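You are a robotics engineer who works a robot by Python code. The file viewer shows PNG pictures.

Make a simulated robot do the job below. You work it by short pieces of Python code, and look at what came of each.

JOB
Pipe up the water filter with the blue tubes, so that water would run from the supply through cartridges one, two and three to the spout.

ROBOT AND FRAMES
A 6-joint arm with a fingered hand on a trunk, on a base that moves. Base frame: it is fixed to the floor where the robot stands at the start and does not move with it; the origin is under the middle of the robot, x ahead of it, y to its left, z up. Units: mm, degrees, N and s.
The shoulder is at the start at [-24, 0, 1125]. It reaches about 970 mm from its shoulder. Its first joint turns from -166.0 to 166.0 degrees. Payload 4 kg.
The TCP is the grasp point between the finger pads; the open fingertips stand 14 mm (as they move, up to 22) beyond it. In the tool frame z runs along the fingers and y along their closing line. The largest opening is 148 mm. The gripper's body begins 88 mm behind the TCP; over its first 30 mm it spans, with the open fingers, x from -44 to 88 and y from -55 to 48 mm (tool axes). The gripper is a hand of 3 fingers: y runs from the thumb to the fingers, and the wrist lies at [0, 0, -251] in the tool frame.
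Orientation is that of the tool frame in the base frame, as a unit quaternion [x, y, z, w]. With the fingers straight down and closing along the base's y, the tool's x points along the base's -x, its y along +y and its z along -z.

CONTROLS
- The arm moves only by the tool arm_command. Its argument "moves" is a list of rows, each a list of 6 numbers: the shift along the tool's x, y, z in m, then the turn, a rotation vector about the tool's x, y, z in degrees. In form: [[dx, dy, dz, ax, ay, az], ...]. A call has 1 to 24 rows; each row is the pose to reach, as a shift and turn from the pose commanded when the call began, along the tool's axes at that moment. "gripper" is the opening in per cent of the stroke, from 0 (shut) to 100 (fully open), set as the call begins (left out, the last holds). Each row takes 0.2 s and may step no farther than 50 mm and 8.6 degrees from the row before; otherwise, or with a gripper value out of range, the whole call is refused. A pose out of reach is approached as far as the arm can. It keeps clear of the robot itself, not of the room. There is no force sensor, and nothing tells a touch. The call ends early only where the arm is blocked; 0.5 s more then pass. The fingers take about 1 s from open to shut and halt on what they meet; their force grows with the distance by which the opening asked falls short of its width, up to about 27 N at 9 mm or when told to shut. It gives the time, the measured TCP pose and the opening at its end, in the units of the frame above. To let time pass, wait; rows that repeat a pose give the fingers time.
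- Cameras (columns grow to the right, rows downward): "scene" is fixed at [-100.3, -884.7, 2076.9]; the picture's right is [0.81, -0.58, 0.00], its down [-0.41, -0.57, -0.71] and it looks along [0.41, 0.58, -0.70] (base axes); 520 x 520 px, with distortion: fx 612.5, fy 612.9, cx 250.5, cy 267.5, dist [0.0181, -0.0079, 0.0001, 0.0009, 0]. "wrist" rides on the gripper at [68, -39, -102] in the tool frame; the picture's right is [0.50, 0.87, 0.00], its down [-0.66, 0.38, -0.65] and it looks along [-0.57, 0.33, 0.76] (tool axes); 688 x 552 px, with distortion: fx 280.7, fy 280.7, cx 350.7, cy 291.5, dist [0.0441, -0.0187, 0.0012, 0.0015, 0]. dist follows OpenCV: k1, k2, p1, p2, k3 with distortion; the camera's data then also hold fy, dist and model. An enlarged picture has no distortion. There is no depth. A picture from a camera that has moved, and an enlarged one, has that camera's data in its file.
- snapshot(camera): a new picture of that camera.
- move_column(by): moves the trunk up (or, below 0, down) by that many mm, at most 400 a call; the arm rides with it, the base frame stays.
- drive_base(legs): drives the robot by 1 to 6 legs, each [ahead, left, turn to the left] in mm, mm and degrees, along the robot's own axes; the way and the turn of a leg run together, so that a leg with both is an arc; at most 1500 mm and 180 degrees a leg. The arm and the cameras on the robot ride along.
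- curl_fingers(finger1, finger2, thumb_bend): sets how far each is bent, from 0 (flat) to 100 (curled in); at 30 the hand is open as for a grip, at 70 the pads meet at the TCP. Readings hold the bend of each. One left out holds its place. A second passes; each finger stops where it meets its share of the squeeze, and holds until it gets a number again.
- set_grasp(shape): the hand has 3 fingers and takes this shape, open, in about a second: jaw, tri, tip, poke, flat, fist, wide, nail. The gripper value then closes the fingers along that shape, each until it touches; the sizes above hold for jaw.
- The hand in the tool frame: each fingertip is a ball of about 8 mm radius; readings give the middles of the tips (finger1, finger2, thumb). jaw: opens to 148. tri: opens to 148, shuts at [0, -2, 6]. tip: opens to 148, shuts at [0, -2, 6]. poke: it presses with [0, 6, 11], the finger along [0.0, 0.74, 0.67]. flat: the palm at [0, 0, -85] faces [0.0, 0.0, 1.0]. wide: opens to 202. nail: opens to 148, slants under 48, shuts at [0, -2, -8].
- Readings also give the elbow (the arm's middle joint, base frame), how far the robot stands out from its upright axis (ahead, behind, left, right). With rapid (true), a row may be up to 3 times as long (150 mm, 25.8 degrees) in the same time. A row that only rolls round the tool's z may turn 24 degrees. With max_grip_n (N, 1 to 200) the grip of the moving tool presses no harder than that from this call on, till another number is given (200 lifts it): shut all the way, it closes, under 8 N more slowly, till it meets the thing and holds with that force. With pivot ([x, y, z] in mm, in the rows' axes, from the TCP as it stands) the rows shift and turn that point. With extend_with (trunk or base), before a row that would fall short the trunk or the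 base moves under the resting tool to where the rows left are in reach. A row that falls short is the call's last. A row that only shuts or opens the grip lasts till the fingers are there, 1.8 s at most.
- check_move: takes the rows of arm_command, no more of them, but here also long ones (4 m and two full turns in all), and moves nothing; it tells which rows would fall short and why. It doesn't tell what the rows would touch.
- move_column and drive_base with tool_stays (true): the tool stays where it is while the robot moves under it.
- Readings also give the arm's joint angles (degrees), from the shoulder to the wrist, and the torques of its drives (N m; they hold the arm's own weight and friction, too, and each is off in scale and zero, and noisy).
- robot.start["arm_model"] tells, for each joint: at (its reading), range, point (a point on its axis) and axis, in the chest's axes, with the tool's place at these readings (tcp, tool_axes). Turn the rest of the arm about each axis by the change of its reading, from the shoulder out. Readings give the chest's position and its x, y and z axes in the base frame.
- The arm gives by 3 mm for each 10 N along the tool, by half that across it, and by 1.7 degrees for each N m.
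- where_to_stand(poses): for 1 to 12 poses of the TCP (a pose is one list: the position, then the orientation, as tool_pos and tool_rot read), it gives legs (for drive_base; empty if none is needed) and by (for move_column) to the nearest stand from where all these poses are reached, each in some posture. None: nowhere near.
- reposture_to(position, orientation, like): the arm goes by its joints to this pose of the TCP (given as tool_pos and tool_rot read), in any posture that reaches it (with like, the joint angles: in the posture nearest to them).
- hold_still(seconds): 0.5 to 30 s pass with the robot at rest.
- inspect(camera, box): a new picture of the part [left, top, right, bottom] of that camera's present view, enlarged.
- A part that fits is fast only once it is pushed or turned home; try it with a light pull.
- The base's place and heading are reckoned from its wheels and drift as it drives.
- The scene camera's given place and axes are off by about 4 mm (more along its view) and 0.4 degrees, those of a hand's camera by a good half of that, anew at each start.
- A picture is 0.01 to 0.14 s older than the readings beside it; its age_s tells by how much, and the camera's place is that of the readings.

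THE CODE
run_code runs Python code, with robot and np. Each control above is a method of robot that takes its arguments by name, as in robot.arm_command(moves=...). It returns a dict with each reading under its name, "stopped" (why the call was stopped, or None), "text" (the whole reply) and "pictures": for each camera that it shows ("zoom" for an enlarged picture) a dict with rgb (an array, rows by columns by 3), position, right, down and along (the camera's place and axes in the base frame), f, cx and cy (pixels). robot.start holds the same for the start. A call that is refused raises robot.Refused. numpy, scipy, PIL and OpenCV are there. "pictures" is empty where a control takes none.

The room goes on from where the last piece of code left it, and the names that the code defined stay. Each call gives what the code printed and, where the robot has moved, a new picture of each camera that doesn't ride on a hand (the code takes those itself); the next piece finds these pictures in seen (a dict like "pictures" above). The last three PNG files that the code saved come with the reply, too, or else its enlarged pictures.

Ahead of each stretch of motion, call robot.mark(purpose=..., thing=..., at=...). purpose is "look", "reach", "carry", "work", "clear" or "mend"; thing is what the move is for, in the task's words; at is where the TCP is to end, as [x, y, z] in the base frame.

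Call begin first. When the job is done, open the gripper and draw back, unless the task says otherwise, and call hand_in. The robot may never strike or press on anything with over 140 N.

Request:
begin()

```text
The code runs in /workdir/runs/start0.
clock: 0.0
tool_pos: [305.8, 247.9, 1293.7]
tool_rot: [0.0, 1.0, 0.001, 0.0]
opening: 147.8
shape: jaw
bend: [30.0, 30.0, 30.0]
fingertips: [[70.9, 40.9, 5.7], [-71.1, 40.0, 5.5], [0.4, -81.7, 5.8]]
joint angles: [-42.3, -1.2, 0.0, 83.4, -5.1, 92.1, -48.1]
joint torques: [-1.4, -8.89, 0.23, -9.13, -0.22, 0.03, -0.03]
elbow: [48.1, 17.0, 1494.0]
trunk travel left (down, up): [-275.0, 42.0]
robot x, y, heading: [-1.0, -0.8, 0.2]
stands out: [389.0, 278.0, 350.0, 260.0]
chest position: [-53.7, 1.0, 1128.8]
chest axes: [[0.9912, 0.0, -0.1322], [0.0, 1.0, 0.0], [0.1322, 0.0, 0.9912]]
at 0 s; pictures: scene
```

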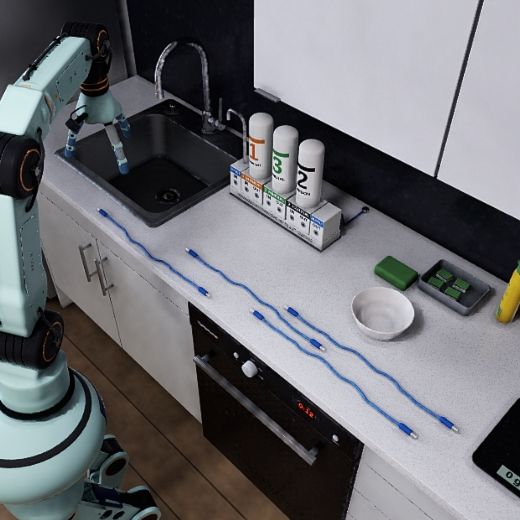

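```python
print({k:v for k,v in robot.start.items() if k not in('pictures','text')})
print(robot.start['pictures'].keys())
for k,v in robot.start['pictures'].items(): print(k,{a:b for a,b in v.items() if a!='rgb'})
r=robot.inspect(camera='scene',box=[215,100,375,260])
print({a:b for a,b in r['pictures']['zoom'].items() if a!='rgb'}, r['pictures']['zoom']['rgb'].shape)
r=robot.inspect(camera='scene',box=[220,155,310,245])
r=robot.inspect(camera='scene',box=[270,175,360,265])
```

```text
{'stopped': None, 'clock': 0.0, 'tool_pos': [305.8, 247.9, 1293.7], 'tool_rot': [0.0, 1.0, 0.001, 0.0], 'opening': 147.8, 'shape': 'jaw', 'bend': [30.0, 30.0, 30.0], 'fingertips': [[70.9, 40.9, 5.7], [-71.1, 40.0, 5.5], [0.4, -81.7, 5.8]], 'joint angles': [-42.3, -1.2, 0.0, 83.4, -5.1, 92.1, -48.1], 'joint torques': [-1.4, -8.89, 0.23, -9.13, -0.22, 0.03, -0.03], 'elbow': [48.1, 17.0, 1494.0], 'trunk travel left (down, up)': [-275.0, 42.0], 'robot x, y, heading': [-1.0, -0.8, 0.2], 'stands out': [389.0, 278.0, 350.0, 260.0], 'chest position': [-53.7, 1.0, 1128.8], 'chest axes': [[0.9912, 0.0, -0.1322], [0.0, 1.0, 0.0], [0.1322, 0.0, 0.9912]], 'arm_model': {'at': [-42.31, -1.16, 0.0, 83.43, -5.13, 92.06, -48.12], 'range': [[-164.0, 164.0], [-84.0, 118.0], [0.0, 0.0], [2.0, 147.0], [-164.0, 164.0], [-115.0, 115.0], [-172.0, 172.0]], 'point': [[30.0, 0.0, -167.5], [30.0, 0.0, 0.0], [28.3, -1.5, 112.3], [52.5, 20.5, 375.1], [129.8, 90.8, 427.6], [302.0, 247.6, 459.3], [311.3, 247.6, 389.9]], 'axis': [[0.0, 0.0, -1.0], [-0.6731, 0.7395, 0.0], [0.0, 0.0, 0.0], [-0.6731, 0.7395, 0.0], [0.7328, 0.667, 0.1345], [-0.6615, 0.7447, -0.0886], [0.1328, 0.0, -0.9911]], 'slides': [False, False, False, False, False, False, False], 'tcp': [335.3, 247.6, 210.8], 'tool_axes': [[-0.9911, 0.0002, -0.1328], [0.0002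, 1.0, 0.0], [0.1328, 0.0, -0.9911]]}}
dict_keys(['scene', 'wrist'])
scene {'position': array([-100.3, -884.7, 2076.9]), 'right': array([ 0.8147, -0.5799,  0.    ]), 'down': array([-0.4064, -0.571 , -0.7133]), 'along': array([ 0.4137,  0.5812, -0.7008]), 'f': 612.5, 'cx': 250.5, 'cy': 267.5, 'fy': 612.9, 'dist': array([ 0.0181, -0.0079,  0.0001,  0.0009,  0.    ]), 'model': 'radial', 'age_s': 0.064}
wrist {'position': array([ 236.4,  207.8, 1396.1]), 'right': array([-4.999e-01,  8.660e-01,  5.000e-04]), 'down': array([0.6546, 0.3775, 0.655 ]), 'along': array([ 0.5671,  0.3278, -0.7556]), 'f': 280.7, 'cx': 350.7, 'cy': 291.5, 'fy': 280.7, 'dist': array([ 0.0441, -0.0187,  0.0012,  0.0015,  0.    ]), 'model': 'radial', 'age_s': 0.037}
{'position': array([-100.3, -884.7, 2076.9]), 'right': array([ 0.8147, -0.5799,  0.    ]), 'down': array([-0.4064, -0.571 , -0.7133]), 'along': array([ 0.4137,  0.5812, -0.7008]), 'f': 1991.9, 'cx': 115.5, 'cy': 544.0, 'age_s': 0.064} (520, 520, 3)
at 0 s; pictures: 002_zoom.png, 003_zoom.png, 004_zoom.png
```

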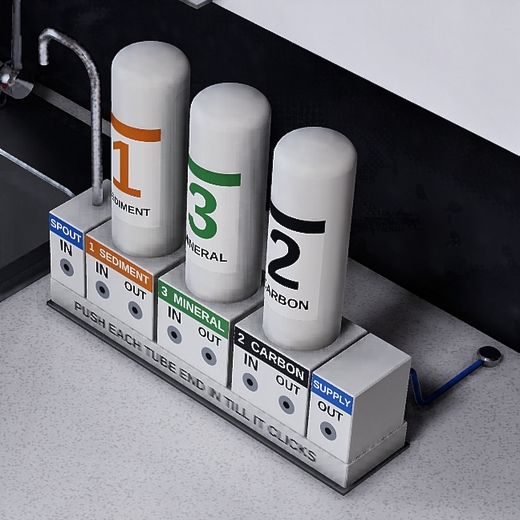

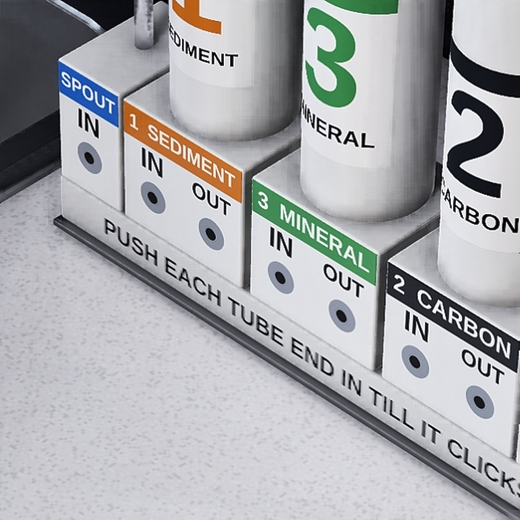

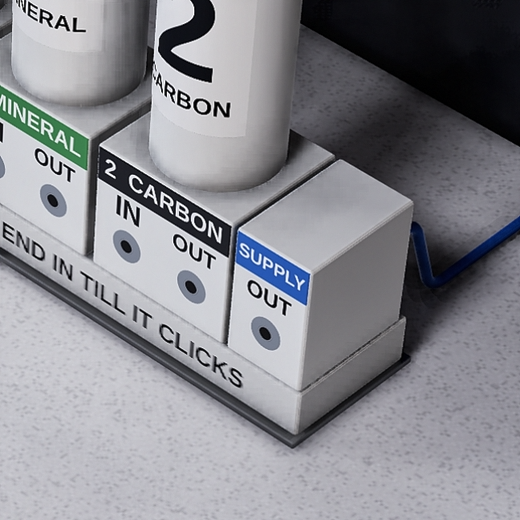

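```python
from PIL import Image
import cv2
Image.fromarray(robot.start['pictures']['wrist']['rgb']).save('w0.png')
z1=robot.inspect(camera='scene',box=[85,190,225,330])['pictures']['zoom']
z2=robot.inspect(camera='scene',box=[230,240,470,480])['pictures']['zoom']
Image.fromarray(z1['rgb']).save('z1.png');Image.fromarray(z2['rgb']).save('z2.png')
```

```text
at 0 s; pictures: w0.png, z1.png, z2.png
```

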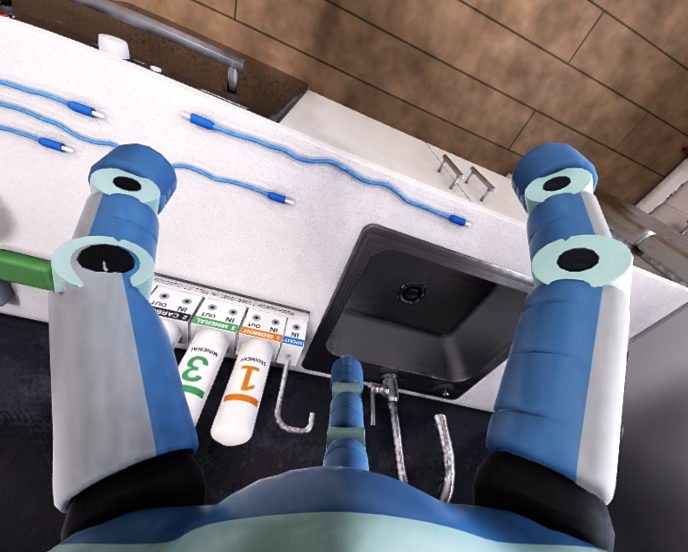

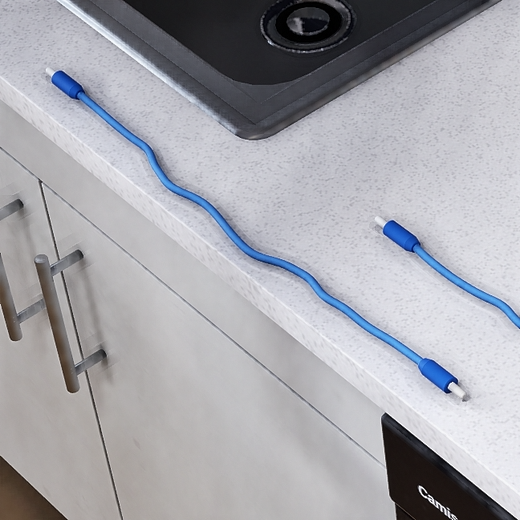

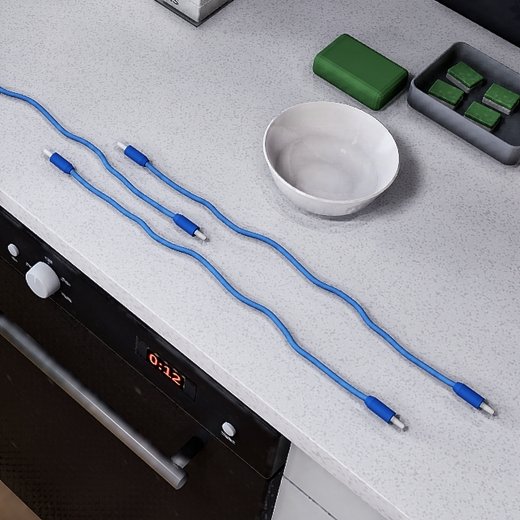

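```python
from scipy.spatial.transform import Rotation as Rot
from scipy.optimize import least_squares
np.set_printoptions(precision=2,suppress=True,linewidth=160)
def ray(c,u,v):
    if 'dist' in c and c['dist'] is not None:
        K=np.array([[c['f'],0,c['cx']],[0,c.get('fy',c['f']),c['cy']],[0,0,1.]])
        x,y=cv2.undistortPoints(np.array([[[u,v]]],float),K,np.array(c['dist'],float))[0,0]
    else:
        x=(u-c['cx'])/c['f'];y=(v-c['cy'])/c['f']
    d=x*np.array(c['right'])+y*np.array(c['down'])+np.array(c['along'])
    return np.array(c['position'],float),d/np.linalg.norm(d)
def proj(c,P):
    P=np.atleast_2d(np.array(P,float))-np.array(c['position'])
    X=np.stack([P@c['right'],P@c['down'],P@c['along']],1)
    K=np.array([[c['f'],0,c['cx']],[0,c.get('fy',c['f']),c['cy']],[0,0,1.]])
    d=np.array(c['dist'],float) if 'dist' in c and c['dist'] is not None else np.zeros(5)
    return cv2.projectPoints(X,np.zeros(3),np.zeros(3),K,d)[0][:,0,:]
def onz(c,u,v,z):
    o,d=ray(c,u,v);return o+d*(z-o[2])/d[2]
def tri(rays):
    A=np.zeros((3,3));b=np.zeros(3)
    for o,d in rays:
        M=np.eye(3)-np.outer(d,d);A+=M;b+=M@o
    p=np.linalg.solve(A,b)
    return p,[float(np.linalg.norm(np.cross(p-o,d))) for o,d in rays]
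def zoom(cam,box,name=None):
    z=robot.inspect(camera=cam,box=[int(b) for b in box])['pictures']['zoom']
    if name: Image.fromarray(z['rgb']).save(name)
    return z
wz1=zoom('wrist',[140,260,320,400],'a.png')
wz2=zoom('wrist',[20,60,220,200],'b.png')
wz3=zoom('wrist',[240,150,500,260],'c.png')
print(wz1['rgb'].shape,wz2['rgb'].shape,wz3['rgb'].shape)
print({a:b for a,b in wz1.items() if a!='rgb'})
```

```text
(548, 688, 3) (548, 688, 3) (548, 688, 3)
{'position': array([ 236.4,  207.8, 1396.1]), 'right': array([-0.5 ,  0.87,  0.  ]), 'down': array([0.65, 0.38, 0.66]), 'along': array([ 0.57,  0.33, -0.76]), 'f': 1091.2, 'cx': 806.7, 'cy': 125.7, 'age_s': 0.037}
at 0 s; pictures: a.png, b.png, c.png
```

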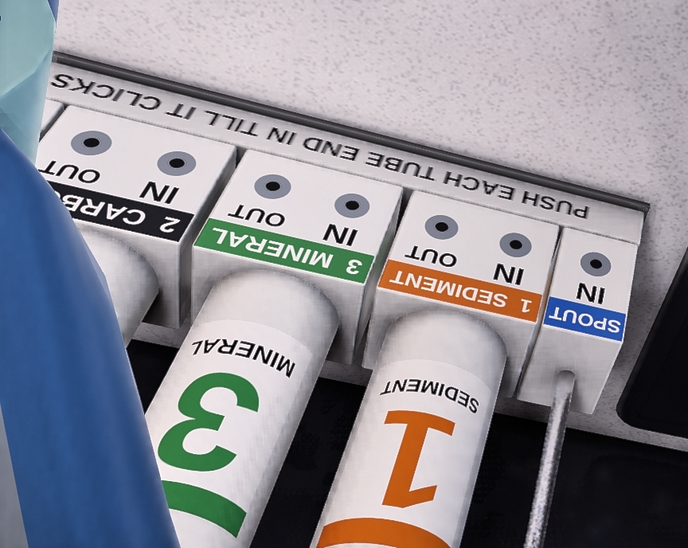

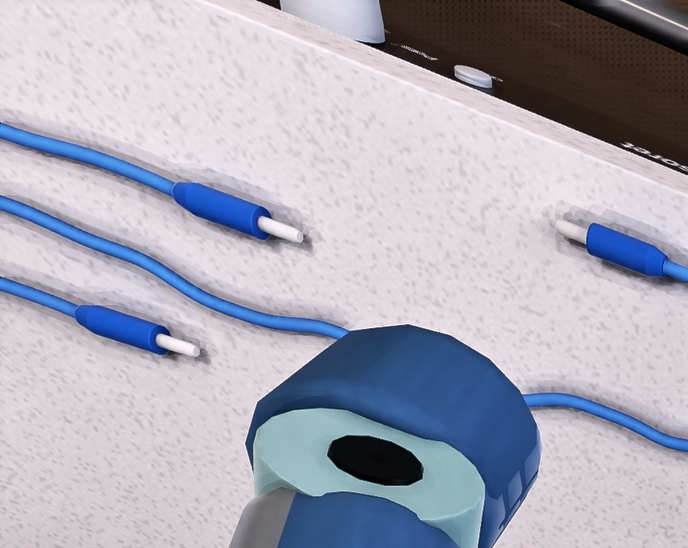

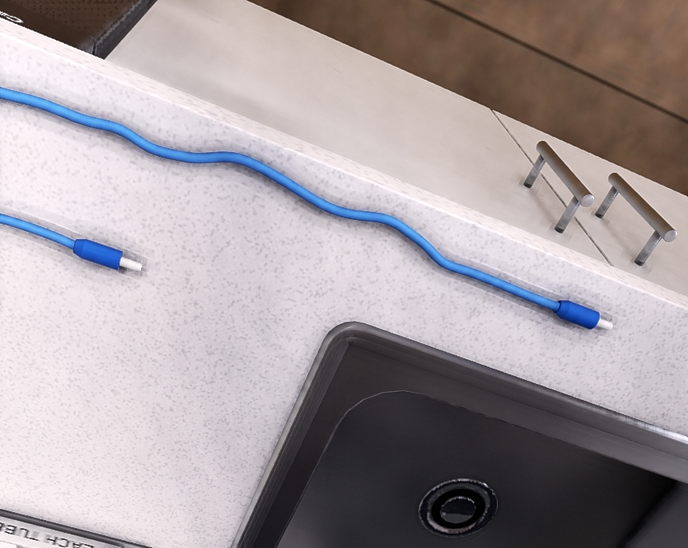

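```python
S0=robot.start['pictures']['scene'];W0=robot.start['pictures']['wrist']
def darkblob(z,u,v,r=9,frac=0.5):
    g=z['rgb'].astype(float).mean(2)
    for it in range(3):
        ui,vi=int(round(u)),int(round(v))
        p=g[vi-r:vi+r+1,ui-r:ui+r+1]
        yy,xx=np.mgrid[vi-r:vi+r+1,ui-r:ui+r+1]
        m=(xx-u)**2+(yy-v)**2<=r*r
        lo=p[m].min();hi=np.percentile(p[m],75)
        w=np.clip(lo+(hi-lo)*0.7-p,0,None)*m
        u=(w*xx).sum()/w.sum();v=(w*yy).sum()/w.sum()
    return u,v
sa=zoom('scene',[220,155,310,245]);sb=zoom('scene',[270,175,360,265])
sp={'spout':(sa,89,157),'1in':(sa,153,198),'1out':(sa,211,234),'3in':(sa,281,277),'3out':(sa,342,316),'2in':(sa,415,361),'2out':(sa,479,402),'supply':(sb,264,333)}
wp={'spout':(595,264),'1in':(515,244),'1out':(441,226),'3in':(352,205),'3out':(273,186),'2in':(176,163),'2out':(91,142)}
srays={};wrays={}
for k,(z,u,v) in sp.items():
    u,v=darkblob(z,u,v,10);srays[k]=ray(z,u,v)
for k,(u,v) in wp.items():
    u,v=darkblob(wz1,u,v,10);wrays[k]=ray(wz1,u,v)
    print(k,*tri([srays[k],wrays[k]]))
print(tri([ray(z1,48,71),ray(wz3,611,326)]))
print(tri([ray(z1,377,219),ray(wz3,140,266)]))
print(tri([ray(z1,463,396),ray(wz2,559,227)]))
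print(tri([ray(z2,45,151),ray(wz2,301,237)]))
print(tri([ray(z2,119,144),ray(wz2,198,352)]))
```

```text
spout [714.   341.64 975.9 ] [7.977779531359896, 7.977779531359992]
1in [721.27 295.47 975.97] [7.823625744115352, 7.823625744115495]
1out [727.86 254.24 976.05] [7.672550219652382, 7.672550219651809]
3in [735.58 206.21 976.12] [7.510216953150829, 7.510216953151069]
3out [742.19 165.04 976.15] [7.3738927226389235, 7.373892722638723]
2in [749.95 117.03 976.14] [7.218970447474521, 7.218970447474575]
2out [756.58  75.88 976.15] [7.113033681348352, 7.113033681348324]
(array([338.42, 500.22, 953.97]), [4.23890355954863, 4.238903559548711])
(array([466.39, 222.3 , 933.13]), [6.536127890083693, 6.536127890083694])
(array([424.93,  39.02, 930.21]), [5.018971571000377, 5.01897157100053])
(array([485.12, -56.06, 927.7 ]), [5.604983379345419, 5.604983379345508])
(array([561.52, -96.79, 926.62]), [5.737956151066754, 5.737956151066813])
at 0 s; pictures: 010_zoom.png, 011_zoom.png
```

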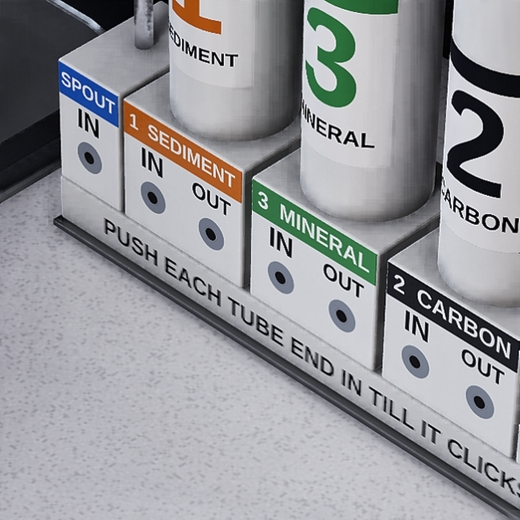

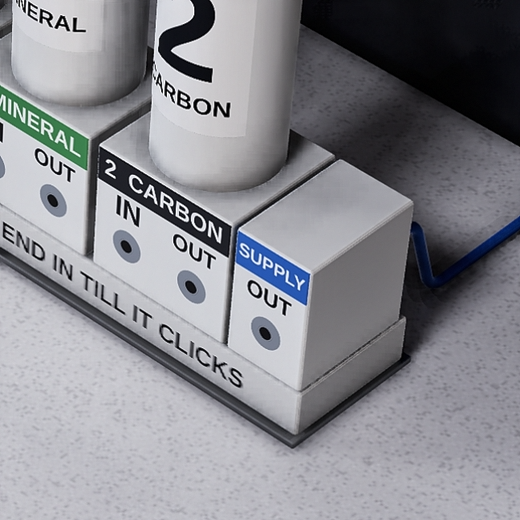

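```python
def RT(r): return Rot.from_quat(r['tool_rot']).as_matrix(),np.array(r['tool_pos'],float)
R0,p0=RT(robot.start)
tips=np.array(robot.start['fingertips'])@R0.T+p0
print(proj(W0,tips),proj(S0,tips))
a=zoom('scene',[50,80,150,180]);print(proj(a,tips))
b=zoom('wrist',[280,340,420,480]);print(proj(b,tips))
c=zoom('wrist',[40,120,230,330]);print(proj(c,tips))
```

```text
[[540.04 181.87]
 [349.36 369.1 ]
 [163.45 181.4 ]] [[ 68.61 158.63]
 [125.82 138.51]
 [122.16 174.45]]
[[ 96.73 408.49]
 [393.79 303.78]
 [374.63 490.28]]
[[1088.14 -623.21]
 [ 341.63  116.21]
 [-390.55 -626.74]]
[[1395.21  162.35]
 [ 901.68  651.19]
 [ 417.63  160.02]]
at 0 s; pictures: 012_zoom.png, 013_zoom.png, 014_zoom.png
```

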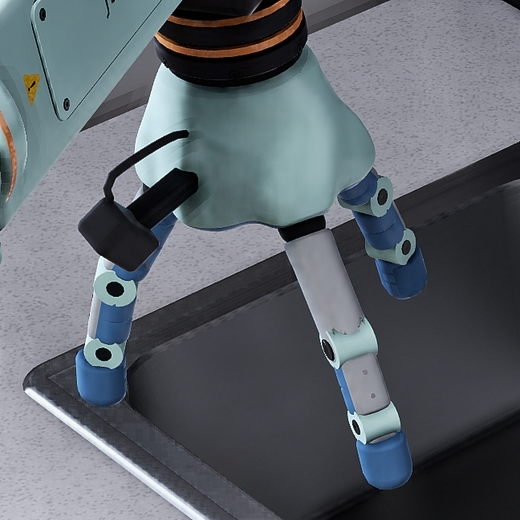

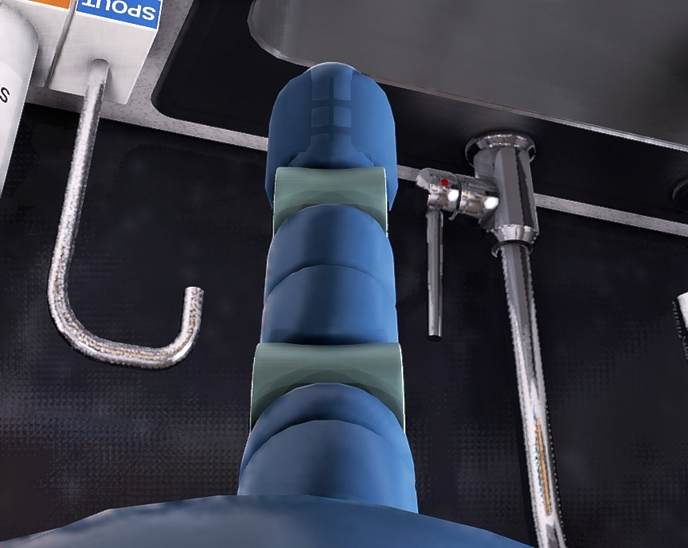

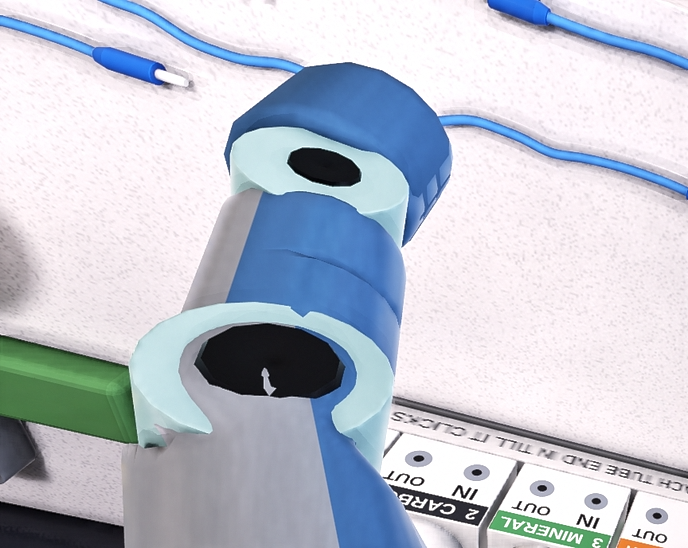

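```python
def toolray(c,u,v,R,p):
    o,d=ray(c,u,v);return R.T@(o-p),R.T@d
for u,v in [(105,258),(127,183),(100,470)]:
    o,d=toolray(W0,u,v,R0,p0)
    print([o+d*(x-o[0])/d[0] for x in (9,11)])
# scene view of thumb joints
for u,v in [(329,350),(357,426),(305,232),(388,488)]:
    o,d=toolray(a,u-10,v+4,R0,p0)
    print([o+d*(x-o[0])/d[0] for x in (0,10)])
# tube ends (scene) at z=927
ends={'A_L':(z1,(48,71),(56,77),(80,94)),'A_R':(z1,(463,396),(450,385),(421,364)),'B_L':(z1,(377,219),(387,228),(416,247)),
'C_L':(z2,(45,151),(53,157),(73,171)),'D_L':(z2,(119,144),(128,151),(149,164)),'B_R':(z2,(205,238),(195,230),(174,217)),
'C_R':(z2,(404,427),(392,418),(366,400)),'D_R':(z2,(493,413),(481,403),(455,385))}
for k,(z,*pts) in ends.items():
    P=[onz(z,u,v,927) for u,v in pts];print(k,*P,np.linalg.norm(P[0]-P[1]),np.linalg.norm(P[1]-P[2]))
for k in wrays:
    o,d=wrays[k];print(k,o+d*(976-o[2])/d[2], end=' ')
    o,d=srays[k];print(o+d*(976-o[2])/d[2])
print('wall base',onz(S0,420,225,920),onz(S0,510,275,920),'front edge',onz(S0,100,218,920),onz(S0,380,452,920))
print('bowl',onz(S0,383,325,920))
for zz in (1350,1400,1450,1500): print(zz,onz(S0,254,88,zz),onz(S0,437,175,zz))
```

```text
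[array([  9.  , -70.29, -47.81]), array([ 11.  , -69.28, -49.62])]
[array([  9.  , -82.08, -17.03]), array([ 11.  , -80.68, -19.86])]
[array([  9.  , -48.27, -87.47]), array([ 11.  , -47.99, -87.97])]
[array([  0.  , -45.91, -41.92]), array([ 10.  , -72.63, -60.23])]
[array([  0.  , -61.83, -13.18]), array([ 10.  , -88.16, -32.19])]
[array([  0.  , -43.67, -96.62]), array([  10.  ,  -70.44, -113.59])]
[array([  0.  , -84.21,   5.19]), array([  10.  , -109.99,  -14.28])]
A_L [353.14 532.32 927.  ] [355.04 521.71 927.  ] [361.23 491.36 927.  ] 10.784232487386591 30.97192448986632
A_R [431.93  42.87 927.  ] [430.21  56.79 927.  ] [424.51  85.42 927.  ] 14.023753013460526 29.190995263981858
B_L [476.78 230.86 927.  ] [477.72 218.14 927.  ] [484.39 188.29 927.  ] 12.747259560158442 30.591365512172096
C_L [491.79 -53.68 927.  ] [493.94 -66.49 927.  ] [500.13 -96.84 927.  ] 12.988945384698635 30.97006867571432
D_L [567.92 -94.59 927.  ] [ 569.75 -109.17  927.  ] [ 577.09 -138.71  927.  ] 14.69480229023522 30.430875115657244
B_R [ 560.21 -256.98  927.  ] [ 558.45 -242.27  927.  ] [ 551.28 -214.99  927.  ] 14.817817135633994 28.209422349895313
C_R [ 567.8  -542.86  927.  ] [ 565.49 -529.31  927.  ] [ 559.19 -500.61  927.  ] 13.754546661668776 29.37941954551109
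D_R [ 649.36 -582.33  927.  ] [ 648.32 -568.12  927.  ] [ 642.88 -539.59  927.  ] 14.24557478277183 29.046557710126606
spout [702.44 337.62 976.  ] [723.22 350.4  976.  ]
1in [709.87 292.26 976.  ] [730.46 303.77 976.  ]
1out [716.64 251.7  976.  ] [736.99 262.15 976.  ]
3in [724.56 204.39 976.  ] [744.65 213.69 976.  ]
3out [731.31 163.79 976.  ] [751.18 172.13 976.  ]
2in [739.2  116.41 976.  ] [758.82 123.66 976.  ]
2out [745.91  75.77 976.  ] [765.38  82.17 976.  ]
wall base [1083.9   -66.71  920.  ] [1126.75 -347.3   920.  ] front edge [342.89 499.69 920.  ] [ 485.64 -521.06  920.  ]
bowl [ 731.   -278.14  920.  ]
1350 [ 692.98  215.46 1350.  ] [ 784.43 -283.13 1350.  ]
1400 [ 638.42  139.79 1400.  ] [ 723.58 -324.51 1400.  ]
1450 [ 583.85   64.11 1450.  ] [ 662.72 -365.89 1450.  ]
1500 [ 529.29  -11.56 1500.  ] [ 601.86 -407.27 1500.  ]
at 0 s; pictures: none, as the robot has not moved
```

```python
import time
AM=robot.start['arm_model']
def fk(q,chest):
    Rc,pc=chest
    R=np.eye(3);p=np.zeros(3);pts=[]
    for i in range(7):
        ax=np.array(AM['axis'][i]);pt=np.array(AM['point'][i])
        pts.append(pc+Rc@(R@pt+p))
        if np.linalg.norm(ax)<.5: continue
        Ri=Rot.from_rotvec(ax/np.linalg.norm(ax)*np.radians(q[i]-AM['at'][i])).as_matrix()
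        p=R@(pt-Ri@pt)+p;R=R@Ri
    return Rc@R@np.array(AM['tool_axes']).T,pc+Rc@(R@np.array(AM['tcp'])+p),pts
def chest_of(r): return np.array(r['chest axes']).T,np.array(r['chest position'])
def ik(R,p,q0,chest):
    idx=[0,1,3,4,5,6]
    def f(x):
        q=np.zeros(7);q[idx]=x
        Rr,pp,_=fk(q,chest)
        return np.r_[pp-p,200*Rot.from_matrix(R.T@Rr).as_rotvec()]
    s=least_squares(f,np.array(q0)[idx]);q=np.zeros(7);q[idx]=s.x
    return q,np.linalg.norm(s.fun)
print(fk(AM['at'],chest_of(robot.start))[:2])
F_T=np.array([np.cos(np.pi/6),np.sin(np.pi/6),0]);L_T=np.array([-.5,np.cos(np.pi/6),0]);Z_T=np.array([0,0,1.])
def Rgrip(az,t):
    n=np.array([np.cos(np.radians(az)),np.sin(np.radians(az)),0]);up=np.array([0,0,1.])
    s,c=np.sin(np.radians(t)),np.cos(np.radians(t))
    z=s*n-c*up;f=c*n+s*up;l=np.cross(z,f)
    return np.c_[f,l,z]@np.c_[F_T,L_T,Z_T].T
ch=chest_of(robot.start)
for dz,dx in [(0,0),(-150,0),(-250,0),(-250,60)]:
  for t in (45,55):
    c2=(ch[0],ch[1]+[dx,0,dz]);print('dz',dz,'dx',dx,'t',t)
    for nm,az,p in [('D_L',102,(573,-122,930)),('A_L',102,(345,510,930)),('spout',9,(690,338,978)),('3in',9,(712,203,978)),('2out',9,(732,73,978)),('supply',9,(740,26,978)),('R',-81,(600,-250,930))]:
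        q0=[0,20,0,90,-np.clip(az-9,-60,60),50,50-(az-9)*.3]
        q,e=ik(Rgrip(az,t),np.array(p,float),q0,c2);print('  ',nm,q.round(0),round(e,1))
z=zoom('scene',[0,300,220,520])
z=zoom('scene',[170,0,400,230])
```

```text
(array([[-1.,  0.,  0.],
       [ 0.,  1.,  0.],
       [-0., -0., -1.]]), array([ 306.52,  248.6 , 1293.42]))
dz 0 dx 0 t 45
   D_L [ 25.  65.   0.  42.  37.  97. -73.] 0.0
   A_L [-40.  39.   0.  99.  72.  37. -64.] 0.0
   spout [-30.  45.   0.  74. -60.  20. 131.] 0.0
   3in [-18.  40.   0.  84. -59.   9. 123.] 0.0
   2out [-4. 39.  0. 85. 37.  5. 20.] 0.0
   supply [ 0. 40.  0. 83. 53.  8.  0.] 0.0
   R [  7.  46.   0.  80. -60.  50. 176.] 0.0
dz 0 dx 0 t 55
   D_L [ 27.  75.   0.  26.  45. 109. -69.] 0.0
   A_L [-37.  41.   0. 101.  87.  44. -80.] 0.0
   spout [-31.  45.   0.  82.  72. -21.  -1.] 0.0
   3in [-18.  40.   0.  91.  34. -15.  30.] 0.0
   2out [ -4.  39.   0.  92. -16. -14.  72.] 0.0
   supply [  1.  40.   0.  91. -34. -15.  87.] 0.0
   R [  5.  48.   0.  81. 108. -56.   8.] 0.0
dz -150 dx 0 t 45
   D_L [ 26.  57.   0.  33.  40. 111. -63.] 0.0
   A_L [-41.  25.   0.  95.  53.  44. -38.] 0.0
   spout [-31.  36.   0.  65. -35.  33. 103.] 0.0
   3in [-18.  29.   0.  76. -20.  24.  83.] 0.0
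   2out [-5. 28.  0. 77.  7. 22. 50.] 0.0
   supply [ 0. 29.  0. 76. 16. 24. 38.] 0.0
   R [  8.  34.   0.  76. -50.  60. 159.] 0.0
dz -150 dx 0 t 55
   D_L [ 28.  68.   0.  15.  51. 121. -55.] 0.0
   A_L [-38.  26.   0. 100.  71.  47. -56.] 0.0
   spout [-32.  33.   0.  76. -65.  23. 134.] 0.0
   3in [-18.  27.   0.  86. -62.  10. 125.] 0.0
   2out [-4. 26.  0. 87. 39.  6. 17.] 0.0
   supply [ 1. 27.  0. 86. 57. 10. -2.] 0.0
   R [  5.  35.   0.  80. -64.  62. 171.] 0.0
dz -250 dx 0 t 45
   D_L [ 27.  59.   0.  12.  47. 123. -49.] 9.4
   A_L [-42.  19.   0.  87.  44.  53. -24.] 0.0
   spout [-32.  34.   0.  52. -26.  47.  92.] 0.0
   3in [-19.  27.   0.  64. -14.  38.  76.] 0.0
   2out [-5. 25.  0. 66.  4. 37. 53.] 0.0
   supply [ 0. 26.  0. 64. 11. 38. 45.] 0.0
   R [  8.  30.   0.  66. -46.  69. 148.] 0.0
dz -250 dx 0 t 55
   D_L [ 29.  62.   0.  12.  57. 125. -46.] 14.4
   A_L [-39.  19.   0.  93.  60.  52. -39.] 0.0
   spout [-33.  29.   0.  66. -44.  32. 110.] 0.0
   3in [-19.  22.   0.  77. -27.  21.  89.] 0.0
   2out [-4. 21.  0. 78. 11. 19. 47.] 0.0
   supply [ 1. 22.  0. 76. 23. 21. 33.] 0.0
   R [  5.  29.   0.  72. -58.  68. 159.] 0.0
dz -250 dx 60 t 45
   D_L [ 29.  40.   0.  49.  39. 113. -65.] 0.0
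   A_L [-47.  13.   0.  97.  44.  47. -23.] 0.0
   spout [-35.  24.   0.  69. -33.  42. 102.] 0.0
   3in [-21.  17.   0.  80. -19.  33.  82.] 0.0
   2out [-5. 15.  0. 82.  4. 30. 53.] 0.0
   supply [ 0. 16.  0. 81. 13. 32. 43.] 0.0
   R [  9.  20.   0.  83. -48.  63. 153.] 0.0
dz -250 dx 60 t 55
   D_L [ 31.  45.   0.  46.  47. 119. -64.] 0.0
   A_L [-44.  12.   0. 103.  63.  46. -41.] 0.0
   spout [-36.  21.   0.  81. -55.  31. 123.] 0.0
   3in [-21.  13.   0.  91. -40.  18. 104.] 0.0
   2out [-5. 12.  0. 93. 13. 13. 45.] 0.0
   supply [ 1. 13.  0. 91. 31. 16. 25.] 0.0
   R [  5.  20.   0.  88. -61.  64. 164.] 0.0
at 0 s; pictures: 015_zoom.png, 016_zoom.png
```

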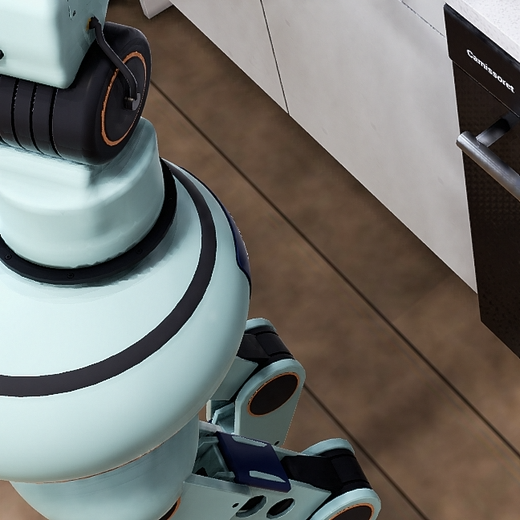

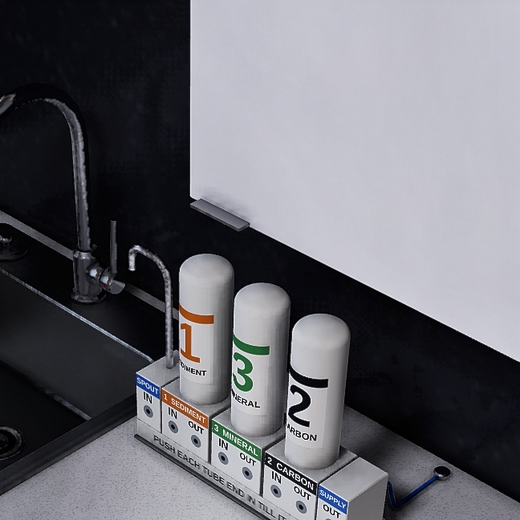

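```python
robot.mark(purpose='reach',thing='blue tube',at=[573,-122,930])
r=robot.curl_fingers(finger1=88,finger2=61,thumb_bend=61)
print(r['text'])
a=zoom('scene',[55,85,145,175],'a.png')
w=robot.snapshot(camera='wrist')['pictures']['wrist'];Image.fromarray(w['rgb']).save('b.png')
```

```text
clock: 1.3
tool_pos: [305.8, 247.9, 1293.7]
tool_rot: [0.0, 1.0, 0.001, 0.0]
opening: 25.4
shape: fingers
bend: [64.0, 58.0, 61.0]
fingertips: [[15.1, 8.5, 6.6], [-23.7, 13.8, 8.1], [0.1, -29.2, 7.9]]
joint angles: [-42.3, -1.2, 0.0, 83.4, -5.1, 92.1, -48.1]
joint torques: [-0.8, -8.89, 0.15, -9.25, -0.2, 0.02, -0.07]
elbow: [48.1, 17.0, 1494.0]
trunk travel left (down, up): [-275.0, 42.0]
robot x, y, heading: [-1.0, -0.8, 0.2]
stands out: [367.0, 278.0, 350.0, 260.0]
chest position: [-53.7, 1.0, 1128.8]
chest axes: [[0.9912, 0.0, -0.1322], [0.0, 1.0, 0.0], [0.1322, 0.0, 0.9912]]
at 1 s; pictures: scene, a.png, b.png
```

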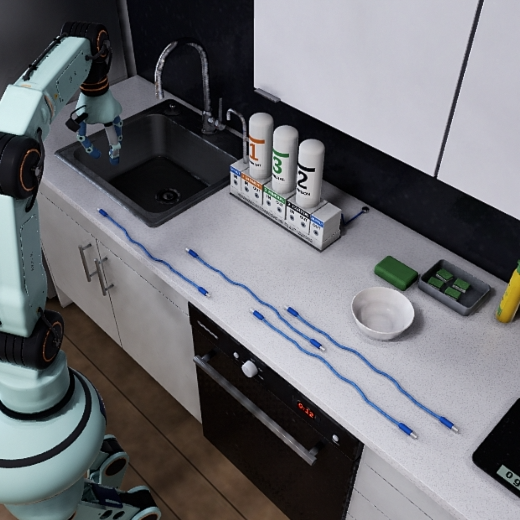

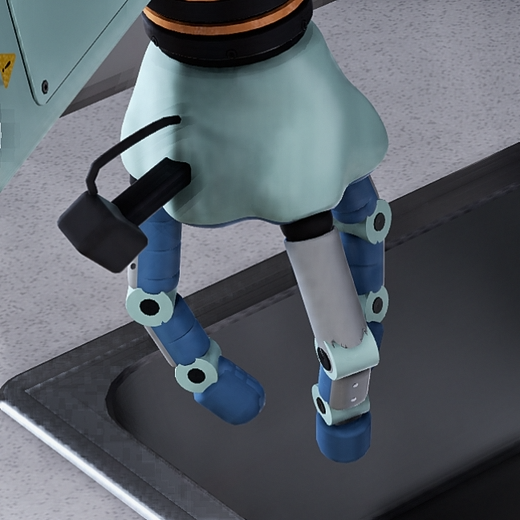

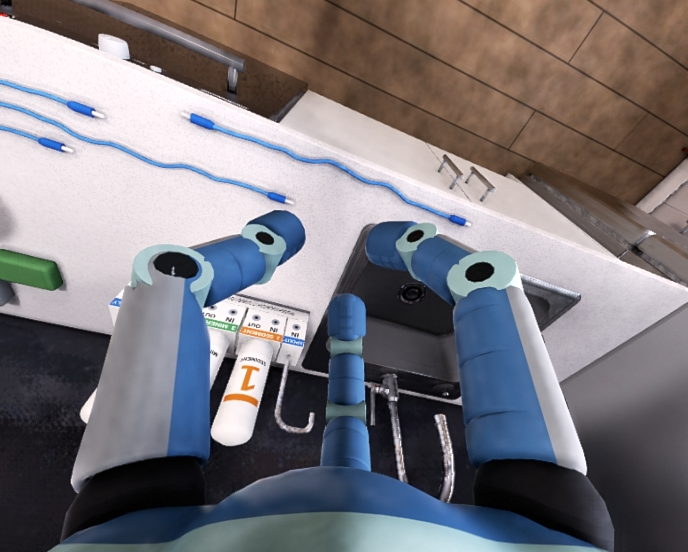

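```python
s=robot.snapshot(camera='wrist');print(s.keys());print(s['text'])
for u,v in [(178,264),(265,238)]:
    o,d=toolray(w,u,v,R0,p0)
    print('thumb',[o+d*(x-o[0])/d[0] for x in (9,11)])
for u,v in [(479,272),(416,236)]:
    o,d=toolray(w,u,v,R0,p0)
    P=[o+d*(x-o@L_T)/(d@L_T) for x in (-9,-11)]
    print('f1',[(round(p@F_T,1),round(p[2],1)) for p in P])
b=zoom('wrist',[230,170,470,360]);print(proj(b,np.array(r['fingertips'])@R0.T+p0))
```

```text
dict_keys(['stopped', 'text', 'taken', 'pictures'])
taken
thumb [array([  9.  , -57.66, -41.32]), array([ 11.  , -57.07, -43.35])]
thumb [array([  9.  , -40.83, -13.21]), array([ 11.  , -40.8 , -16.17])]
f1 [(np.float64(47.4), np.float64(-37.9)), (np.float64(47.2), np.float64(-40.0))]
f1 [(np.float64(34.4), np.float64(-6.1)), (np.float64(34.6), np.float64(-9.3))]
[[439.93 239.42]
 [346.9  396.3 ]
 [184.41 202.88]]
at 1 s; pictures: 022_zoom.png
```

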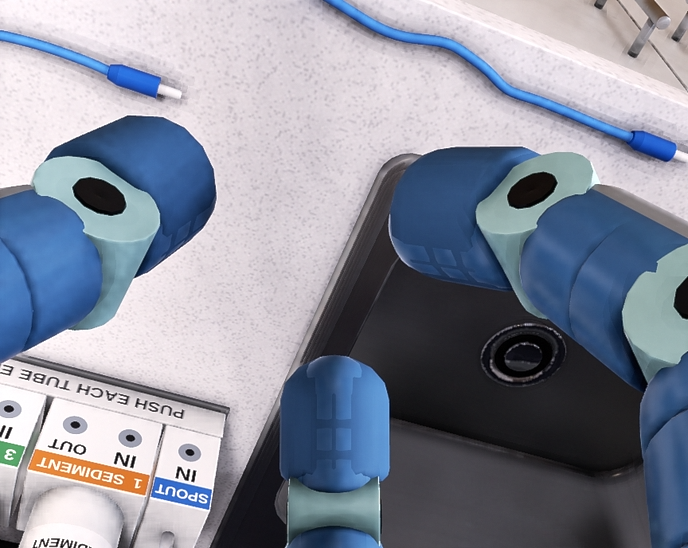

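```python
r=robot.hold_still(seconds=0.5);print(r['text'])
a=zoom('scene',[65,105,135,175],'a.png')
```

```text
clock: 1.8
tool_pos: [305.8, 247.9, 1293.7]
tool_rot: [0.0, 1.0, 0.001, 0.0]
opening: 11.2
shape: fingers
bend: [80.0, 61.0, 61.0]
fingertips: [[-6.7, -3.7, -8.5], [-21.5, 12.1, 5.5], [0.0, -25.1, 5.9]]
joint angles: [-42.3, -1.2, 0.0, 83.4, -5.1, 92.1, -48.1]
joint torques: [-0.57, -8.89, 0.17, -9.21, -0.2, 0.02, -0.02]
elbow: [48.1, 17.0, 1494.0]
trunk travel left (down, up): [-275.0, 42.0]
robot x, y, heading: [-1.0, -0.8, 0.2]
stands out: [367.0, 278.0, 350.0, 260.0]
chest position: [-53.7, 1.0, 1128.8]
chest axes: [[0.9912, 0.0, -0.1322], [0.0, 1.0, 0.0], [0.1322, 0.0, 0.9912]]
at 2 s; pictures: scene, a.png
```

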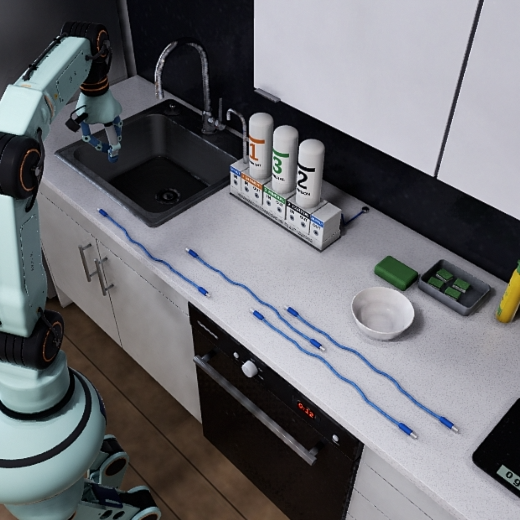

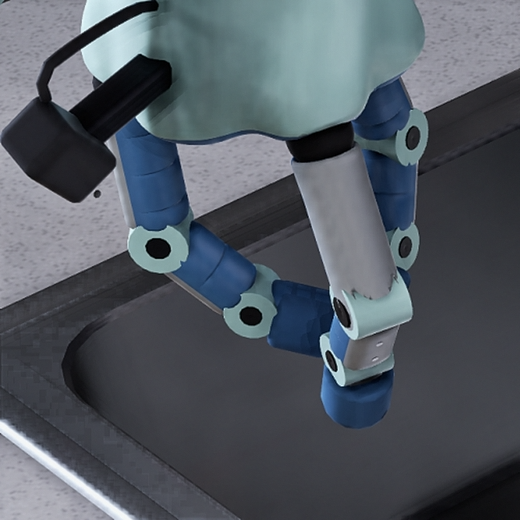

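```python
w=robot.snapshot(camera='wrist')['pictures']['wrist'];Image.fromarray(w['rgb']).save('b.png')
b=zoom('wrist',[130,170,510,470],'c.png');print(proj(b,np.array(r['fingertips'])@R0.T+p0))
```

```text
[[372.23 231.76]
 [398.24 252.81]
 [310.18 142.05]]
at 2 s; pictures: b.png, c.png
```

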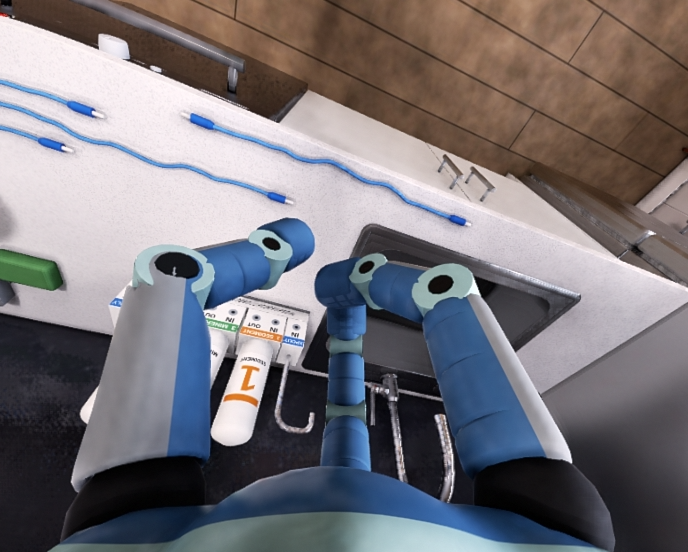

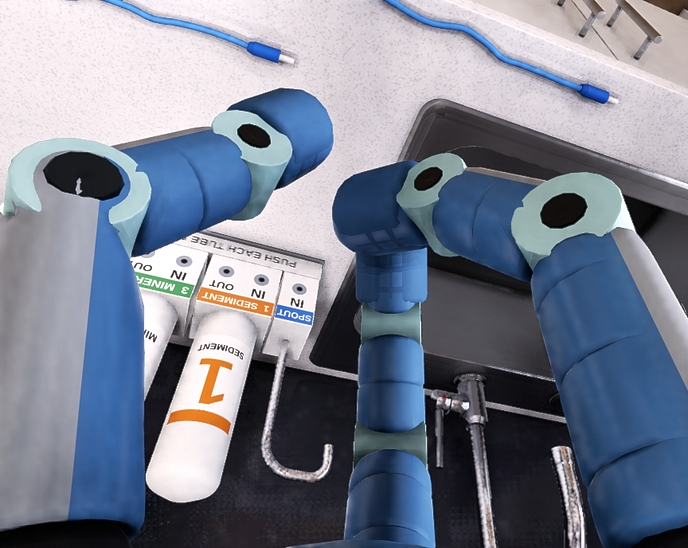

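```python
for u,v in [(83,174),(252,134)]:
    o,d=toolray(b,u,v,R0,p0)
    print('thumb',[o+d*(x-o[0])/d[0] for x in (9,10,11)])
for u,v in [(563,211),(427,178)]:
    o,d=toolray(b,u,v,R0,p0)
    P=[o+d*(x-o@L_T)/(d@L_T) for x in (-9,-10,-11)]
    print('f1',[(round(p@F_T,1),round(p[2],1)) for p in P])
for dz,dx,dy in [(0,0,0),(-120,0,0),(-180,0,0),(-120,0,-100),(-150,50,-100)]:
  for t in (35,40):
    c2=(ch[0],ch[1]+[dx,dy,dz]);print('dz',dz,'dx',dx,'dy',dy,'t',t)
    for nm,az,p in [('D_L',102,(573,-122,930)),('A_L',102,(345,510,930)),('spout',9,(690,338,978)),('3in',9,(712,203,978)),('2out',9,(732,73,978)),('supply',9,(740,26,978)),('R',-81,(600,-250,930)),('R2',-100,(600,-150,930)),('AR',-81,(450,60,930))]:
        q0=[0,20,0,90,np.clip(az-9,-50,50),50,50-(az-9)]
        q,e=ik(Rgrip(az,t),np.array(p,float),q0,c2);print('  ',nm,q.round(0),round(e,1))
```

```text
thumb [array([  9.  , -57.79, -41.52]), array([ 10.  , -57.5 , -42.53]), array([ 11.  , -57.2 , -43.54])]
thumb [array([  9.  , -38.49, -14.44]), array([ 10.  , -38.51, -15.89]), array([ 11.  , -38.54, -17.35])]
f1 [(np.float64(36.4), np.float64(-36.8)), (np.float64(36.5), np.float64(-37.9)), (np.float64(36.5), np.float64(-39.0))]
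f1 [(np.float64(12.2), np.float64(-10.9)), (np.float64(12.7), np.float64(-12.4)), (np.float64(13.2), np.float64(-13.9))]
dz 0 dx 0 dy 0 t 35
   D_L [ 23.  57.   0.  52.  31.  87. -74.] 0.0
   A_L [-43.  38.   0.  95.  50.  33. -41.] 0.0
   spout [-29.  48.   0.  62. -28.  32.  99.] 0.0
   3in [-17.  42.   0.  73. -17.  23.  81.] 0.0
   2out [-5. 41.  0. 75.  5. 22. 51.] 0.0
   supply [-0. 42.  0. 73. 13. 23. 41.] 0.0
   R [ 10.  45.   0.  77. -45.  48. 161.] 0.0
   R2 [  1.  50.   0.  65. -37.  68. 177.] 0.0
   AR [-24.  31.   0. 106. -46.  56. 199.] 0.0
dz 0 dx 0 dy 0 t 40
   D_L [ 24.  61.   0.  47.  34.  92. -74.] 0.0
   A_L [-41.  38.   0.  97.  62.  34. -53.] 0.0
   spout [-30.  47.   0.  69. -41.  25. 111.] 0.0
   3in [-17.  41.   0.  79. -28.  15.  92.] 0.0
   2out [-5. 40.  0. 80. 11. 13. 46.] 0.0
   supply [ 0. 41.  0. 78. 23. 15. 31.] 0.0
   R [  9.  45.   0.  79. -53.  49. 169.] 0.0
   R2 [ -1.  52.   0.  64. -42.  71. 180.] 0.0
   AR [-26.  34.   0. 105. -49.  60. 203.] 0.0
dz -120 dx 0 dy 0 t 35
   D_L [ 24.  50.   0.  46.  31.  98. -67.] 0.0
   A_L [-44.  27.   0.  91.  37.  43. -24.] 0.0
   spout [-30.  42.   0.  54. -21.  46.  90.] 0.0
   3in [-18.  35.   0.  66. -11.  37.  75.] 0.0
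   2out [-5. 34.  0. 67.  3. 36. 54.] 0.0
   supply [-0. 35.  0. 65.  8. 38. 46.] 0.0
   R [ 11.  36.   0.  73. -38.  58. 150.] 0.0
   R2 [  1.  42.   0.  60. -35.  79. 169.] 0.0
   AR [-25.  20.   0. 102. -40.  68. 187.] 0.0
dz -120 dx 0 dy 0 t 40
   D_L [ 25.  53.   0.  42.  35. 103. -67.] 0.0
   A_L [-43.  27.   0.  94.  47.  42. -33.] 0.0
   spout [-31.  39.   0.  62. -28.  37.  97.] 0.0
   3in [-18.  33.   0.  73. -16.  28.  79.] 0.0
   2out [-5. 32.  0. 74.  5. 27. 52.] 0.0
   supply [ 0. 33.  0. 72. 12. 29. 42.] 0.0
   R [  9.  36.   0.  75. -45.  57. 156.] 0.0
   R2 [ -1.  44.   0.  60. -40.  81. 172.] 0.0
   AR [-27.  21.   0. 102. -44.  71. 191.] 0.0
dz -180 dx 0 dy 0 t 35
   D_L [ 24.  49.   0.  38.  32. 106. -63.] 0.0
   A_L [-45.  24.   0.  87.  32.  49. -17.] 0.0
   spout [-30.  42.   0.  45. -19.  55.  87.] 0.0
   3in [-18.  34.   0.  59. -10.  46.  73.] 0.0
   2out [-5. 32.  0. 60.  3. 45. 54.] 0.0
   supply [-0. 33.  0. 58.  7. 46. 48.] 0.0
   R [ 11.  33.   0.  68. -35.  64. 144.] 0.0
   R2 [  1.  40.   0.  54. -34.  86. 164.] 0.0
   AR [-25.  15.   0.  98. -38.  75. 182.] 0.0
dz -180 dx 0 dy 0 t 40
   D_L [ 25.  53.   0.  33.  36. 111. -61.] 0.0
   A_L [-43.  23.   0.  90.  41.  47. -25.] 0.0
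   spout [-31.  38.   0.  54. -24.  45.  92.] 0.0
   3in [-18.  30.   0.  67. -13.  37.  76.] 0.0
   2out [-5. 29.  0. 68.  4. 35. 53.] 0.0
   supply [ 0. 30.  0. 66. 10. 37. 45.] 0.0
   R [  9.  32.   0.  71. -42.  63. 150.] 0.0
   R2 [ -1.  41.   0.  54. -39.  87. 167.] 0.0
   AR [-27.  17.   0.  98. -42.  78. 185.] 0.0
dz -120 dx 0 dy -100 t 35
   D_L [ 15.  42.   0.  60.  33.  88. -64.] 0.0
   A_L [-51.  39.   0.  72.  30.  46. -10.] 0.0
   spout [-37.  64.   0.  12. -21.  66.  90.] 2.9
   3in [-26.  43.   0.  52. -18.  45.  85.] 0.0
   2out [-14.  37.   0.  62.  -7.  39.  69.] 0.0
   supply [-10.  37.   0.  63.  -2.  38.  62.] 0.0
   R [  1.  34.   0.  76. -39.  62. 159.] 0.0
   R2 [ -8.  44.   0.  57. -34.  85. 176.] 0.0
   AR [-35.  27.   0.  91. -36.  77. 192.] 0.0
dz -120 dx 0 dy -100 t 40
   D_L [ 17.  45.   0.  58.  36.  92. -65.] 0.0
   A_L [-50.  38.   0.  76.  39.  43. -19.] 0.0
   spout [-38.  54.   0.  34. -28.  52.  98.] 0.0
   3in [-27.  40.   0.  60. -24.  36.  91.] 0.0
   2out [-14.  35.   0.  69. -10.  29.  72.] 0.0
   supply [-10.  34.   0.  70.  -3.  29.  62.] 0.0
   R [ -1.  34.   0.  77. -46.  63. 164.] 0.0
   R2 [-10.  46.   0.  56. -39.  87. 177.] 0.0
   AR [-37.  29.   0.  90. -40.  80. 194.] 0.0
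dz -150 dx 50 dy -100 t 35
   D_L [ 17.  32.   0.  74.  32.  86. -67.] 0.0
   A_L [-55.  33.   0.  79.  28.  44.  -5.] 0.0
   spout [-40.  46.   0.  43. -26.  56.  99.] 0.0
   3in [-29.  33.   0.  66. -21.  43.  90.] 0.0
   2out [-16.  27.   0.  74.  -9.  36.  72.] 0.0
   supply [-11.  27.   0.  75.  -4.  36.  64.] 0.0
   R [  1.  25.   0.  87. -40.  61. 160.] 0.0
   R2 [ -9.  33.   0.  72. -34.  82. 179.] 0.0
   AR [-39.  19.   0.  99. -35.  78. 194.] 0.0
dz -150 dx 50 dy -100 t 40
   D_L [ 18.  34.   0.  73.  36.  89. -69.] 0.0
   A_L [-54.  32.   0.  83.  38.  40. -15.] 0.0
   spout [-41.  42.   0.  52. -33.  48. 106.] 0.0
   3in [-29.  31.   0.  72. -28.  35.  97.] 0.0
   2out [-16.  25.   0.  81. -13.  28.  75.] 0.0
   supply [-11.  25.   0.  81.  -5.  27.  65.] 0.0
   R [ -1.  25.   0.  89. -46.  62. 166.] 0.0
   R2 [-11.  35.   0.  72. -39.  84. 181.] 0.0
   AR [-40.  21.   0.  98. -38.  82. 197.] 0.0
at 2 s; pictures: none, as the robot has not moved
```

```python
from scipy.interpolate import PchipInterpolator,CubicSpline
from scipy.spatial.transform import Slerp
P_T=-8.75*F_T+6*Z_T
T=35
Rcam0=R0.T@np.c_[W0['right'],W0['down'],W0['along']]
state={'r':r}
views=[]   # wrist pictures with the tool pose
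def snapw(name=None,keep=True):
    w=robot.snapshot(camera='wrist')['pictures']['wrist']
    if name: Image.fromarray(w['rgb']).save(name)
    if keep: views.append(w)
    return w
def toolpose():
    w=robot.snapshot(camera='wrist')['pictures']['wrist']
    Rc=np.c_[w['right'],w['down'],w['along']]
    R=Rot.from_matrix(Rc@Rcam0.T).as_matrix()
    return R,np.array(state['r']['tool_pos'],float)
def brief(r):
    print({k:r[k] for k in ('stopped','clock','tool_pos','bend','fingertips','joint angles','joint torques') if k in r})
def plan(R,p,wps,v=40,w=7.5,n=None):
    # wps: list of (R,pinch point); smooth curve through them, eased at both ends
    Rs=[R]+[a for a,b in wps];Ps=[p+R@P_T]+[np.array(b,float) for a,b in wps]
    d=[max(np.linalg.norm(Ps[i+1]-Ps[i])/v,np.degrees(Rot.from_matrix(Rs[i].T@Rs[i+1]).magnitude())/w,1e-3) for i in range(len(wps))]
    s=np.r_[0,np.cumsum(d)]
    fp=PchipInterpolator(s,np.array(Ps));fr=Slerp(s,Rot.from_matrix(np.array(Rs)))
    N=n or max(1,int(np.ceil(s[-1]))+(2 if s[-1]>1.5 else 0))
    while True:
        sp=np.minimum(1,np.minimum(np.arange(1,N+1),np.arange(N,0,-1))/2.5);u=np.cumsum(sp)/sp.sum()*s[-1];u[-1]=s[-1]
        out=[(fr(x).as_matrix(),fp(x)-fr(x).as_matrix()@P_T) for x in np.minimum(u,s[-1])]
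        pr=[(R,p)]+out
        if all(np.linalg.norm(pr[i+1][1]-pr[i][1])<49 and np.degrees(Rot.from_matrix(pr[i][0].T@pr[i+1][0]).magnitude())<8.4 for i in range(N)): return out
        N+=1
def rows_of(R,p,out): return [[*map(float,R.T@(b-p)/1000),*map(float,np.degrees(Rot.from_matrix(R.T@a).as_rotvec()))] for a,b in out]
def simq(out):
    q=state['r']['joint angles'];c=chest_of(state['r']);Q=[]
    for a,b in out:
        q,e=ik(a,b,q,c);Q.append(np.r_[q,e])
    return np.array(Q)
def go(wps,v=40,w=7.5,n=None,dry=False,**kw):
    R,p=toolpose();out=plan(R,p,wps,v,w,n)
    if dry:
        Q=simq(out);print(len(out),'rows; q min',Q.min(0).round(0),'max',Q.max(0).round(0),'end',Q[-1].round(0))
        print(robot.check_move(moves=rows_of(R,p,out)[:24])['text']);return out
    for i in range(0,len(out),24):
        r=robot.arm_command(moves=rows_of(R,p,out[i:i+24]),**kw);state['r']=r
        if r['stopped']: break
        R,p=out[min(i+23,len(out)-1)]
    brief(r);R,p=toolpose();print('pinch',p+R@P_T,'rot err',np.degrees(Rot.from_matrix(R@wps[-1][0].T).as_rotvec()))
    return r
snapw()
robot.mark(purpose='reach',thing='blue tube',at=[475,200,930])
r=robot.move_column(by=-120);state['r']=r;print(r['text'])
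w=snapw('a.png')
go([(Rgrip(100,T),(485,150,1030))],dry=True);
```

```text
clock: 3.8
tool_pos: [305.3, 246.6, 1175.5]
tool_rot: [0.0, 1.0, 0.001, -0.001]
opening: 13.3
shape: fingers
bend: [88.0, 61.0, 62.0]
fingertips: [[-13.7, -8.0, -23.1], [-21.5, 12.1, 5.5], [-0.1, -16.9, -1.3]]
joint angles: [-44.0, -2.1, 0.0, 81.2, -7.7, 92.9, -46.9]
joint torques: [-0.86, -8.79, 0.37, -8.68, -0.06, -0.11, -0.1]
elbow: [54.2, 19.3, 1369.6]
trunk travel left (down, up): [-155.0, 162.0]
robot x, y, heading: [-1.0, -0.8, 0.2]
stands out: [367.0, 315.0, 350.0, 260.0]
chest position: [-67.5, -0.5, 1011.9]
chest axes: [[0.981, 0.0, -0.1942], [0.0, 1.0, 0.0], [0.1942, 0.0, 0.981]]
11 rows; q min [-41.  -2.   0.  81.  -6.  80. -49.   0.] max [ -1.  17.   0.  83.  35.  92. -47.   0.] end [ -1.  17.   0.  81.  35.  80. -48.   0.]
every row is in reach
fingertips at the last pose, as now bent (base frame): [[490.0, 128.0, 1049.0], [507.0, 151.0, 1028.0], [473.0, 144.0, 1036.0]]
at 4 s; pictures: scene, a.png
```

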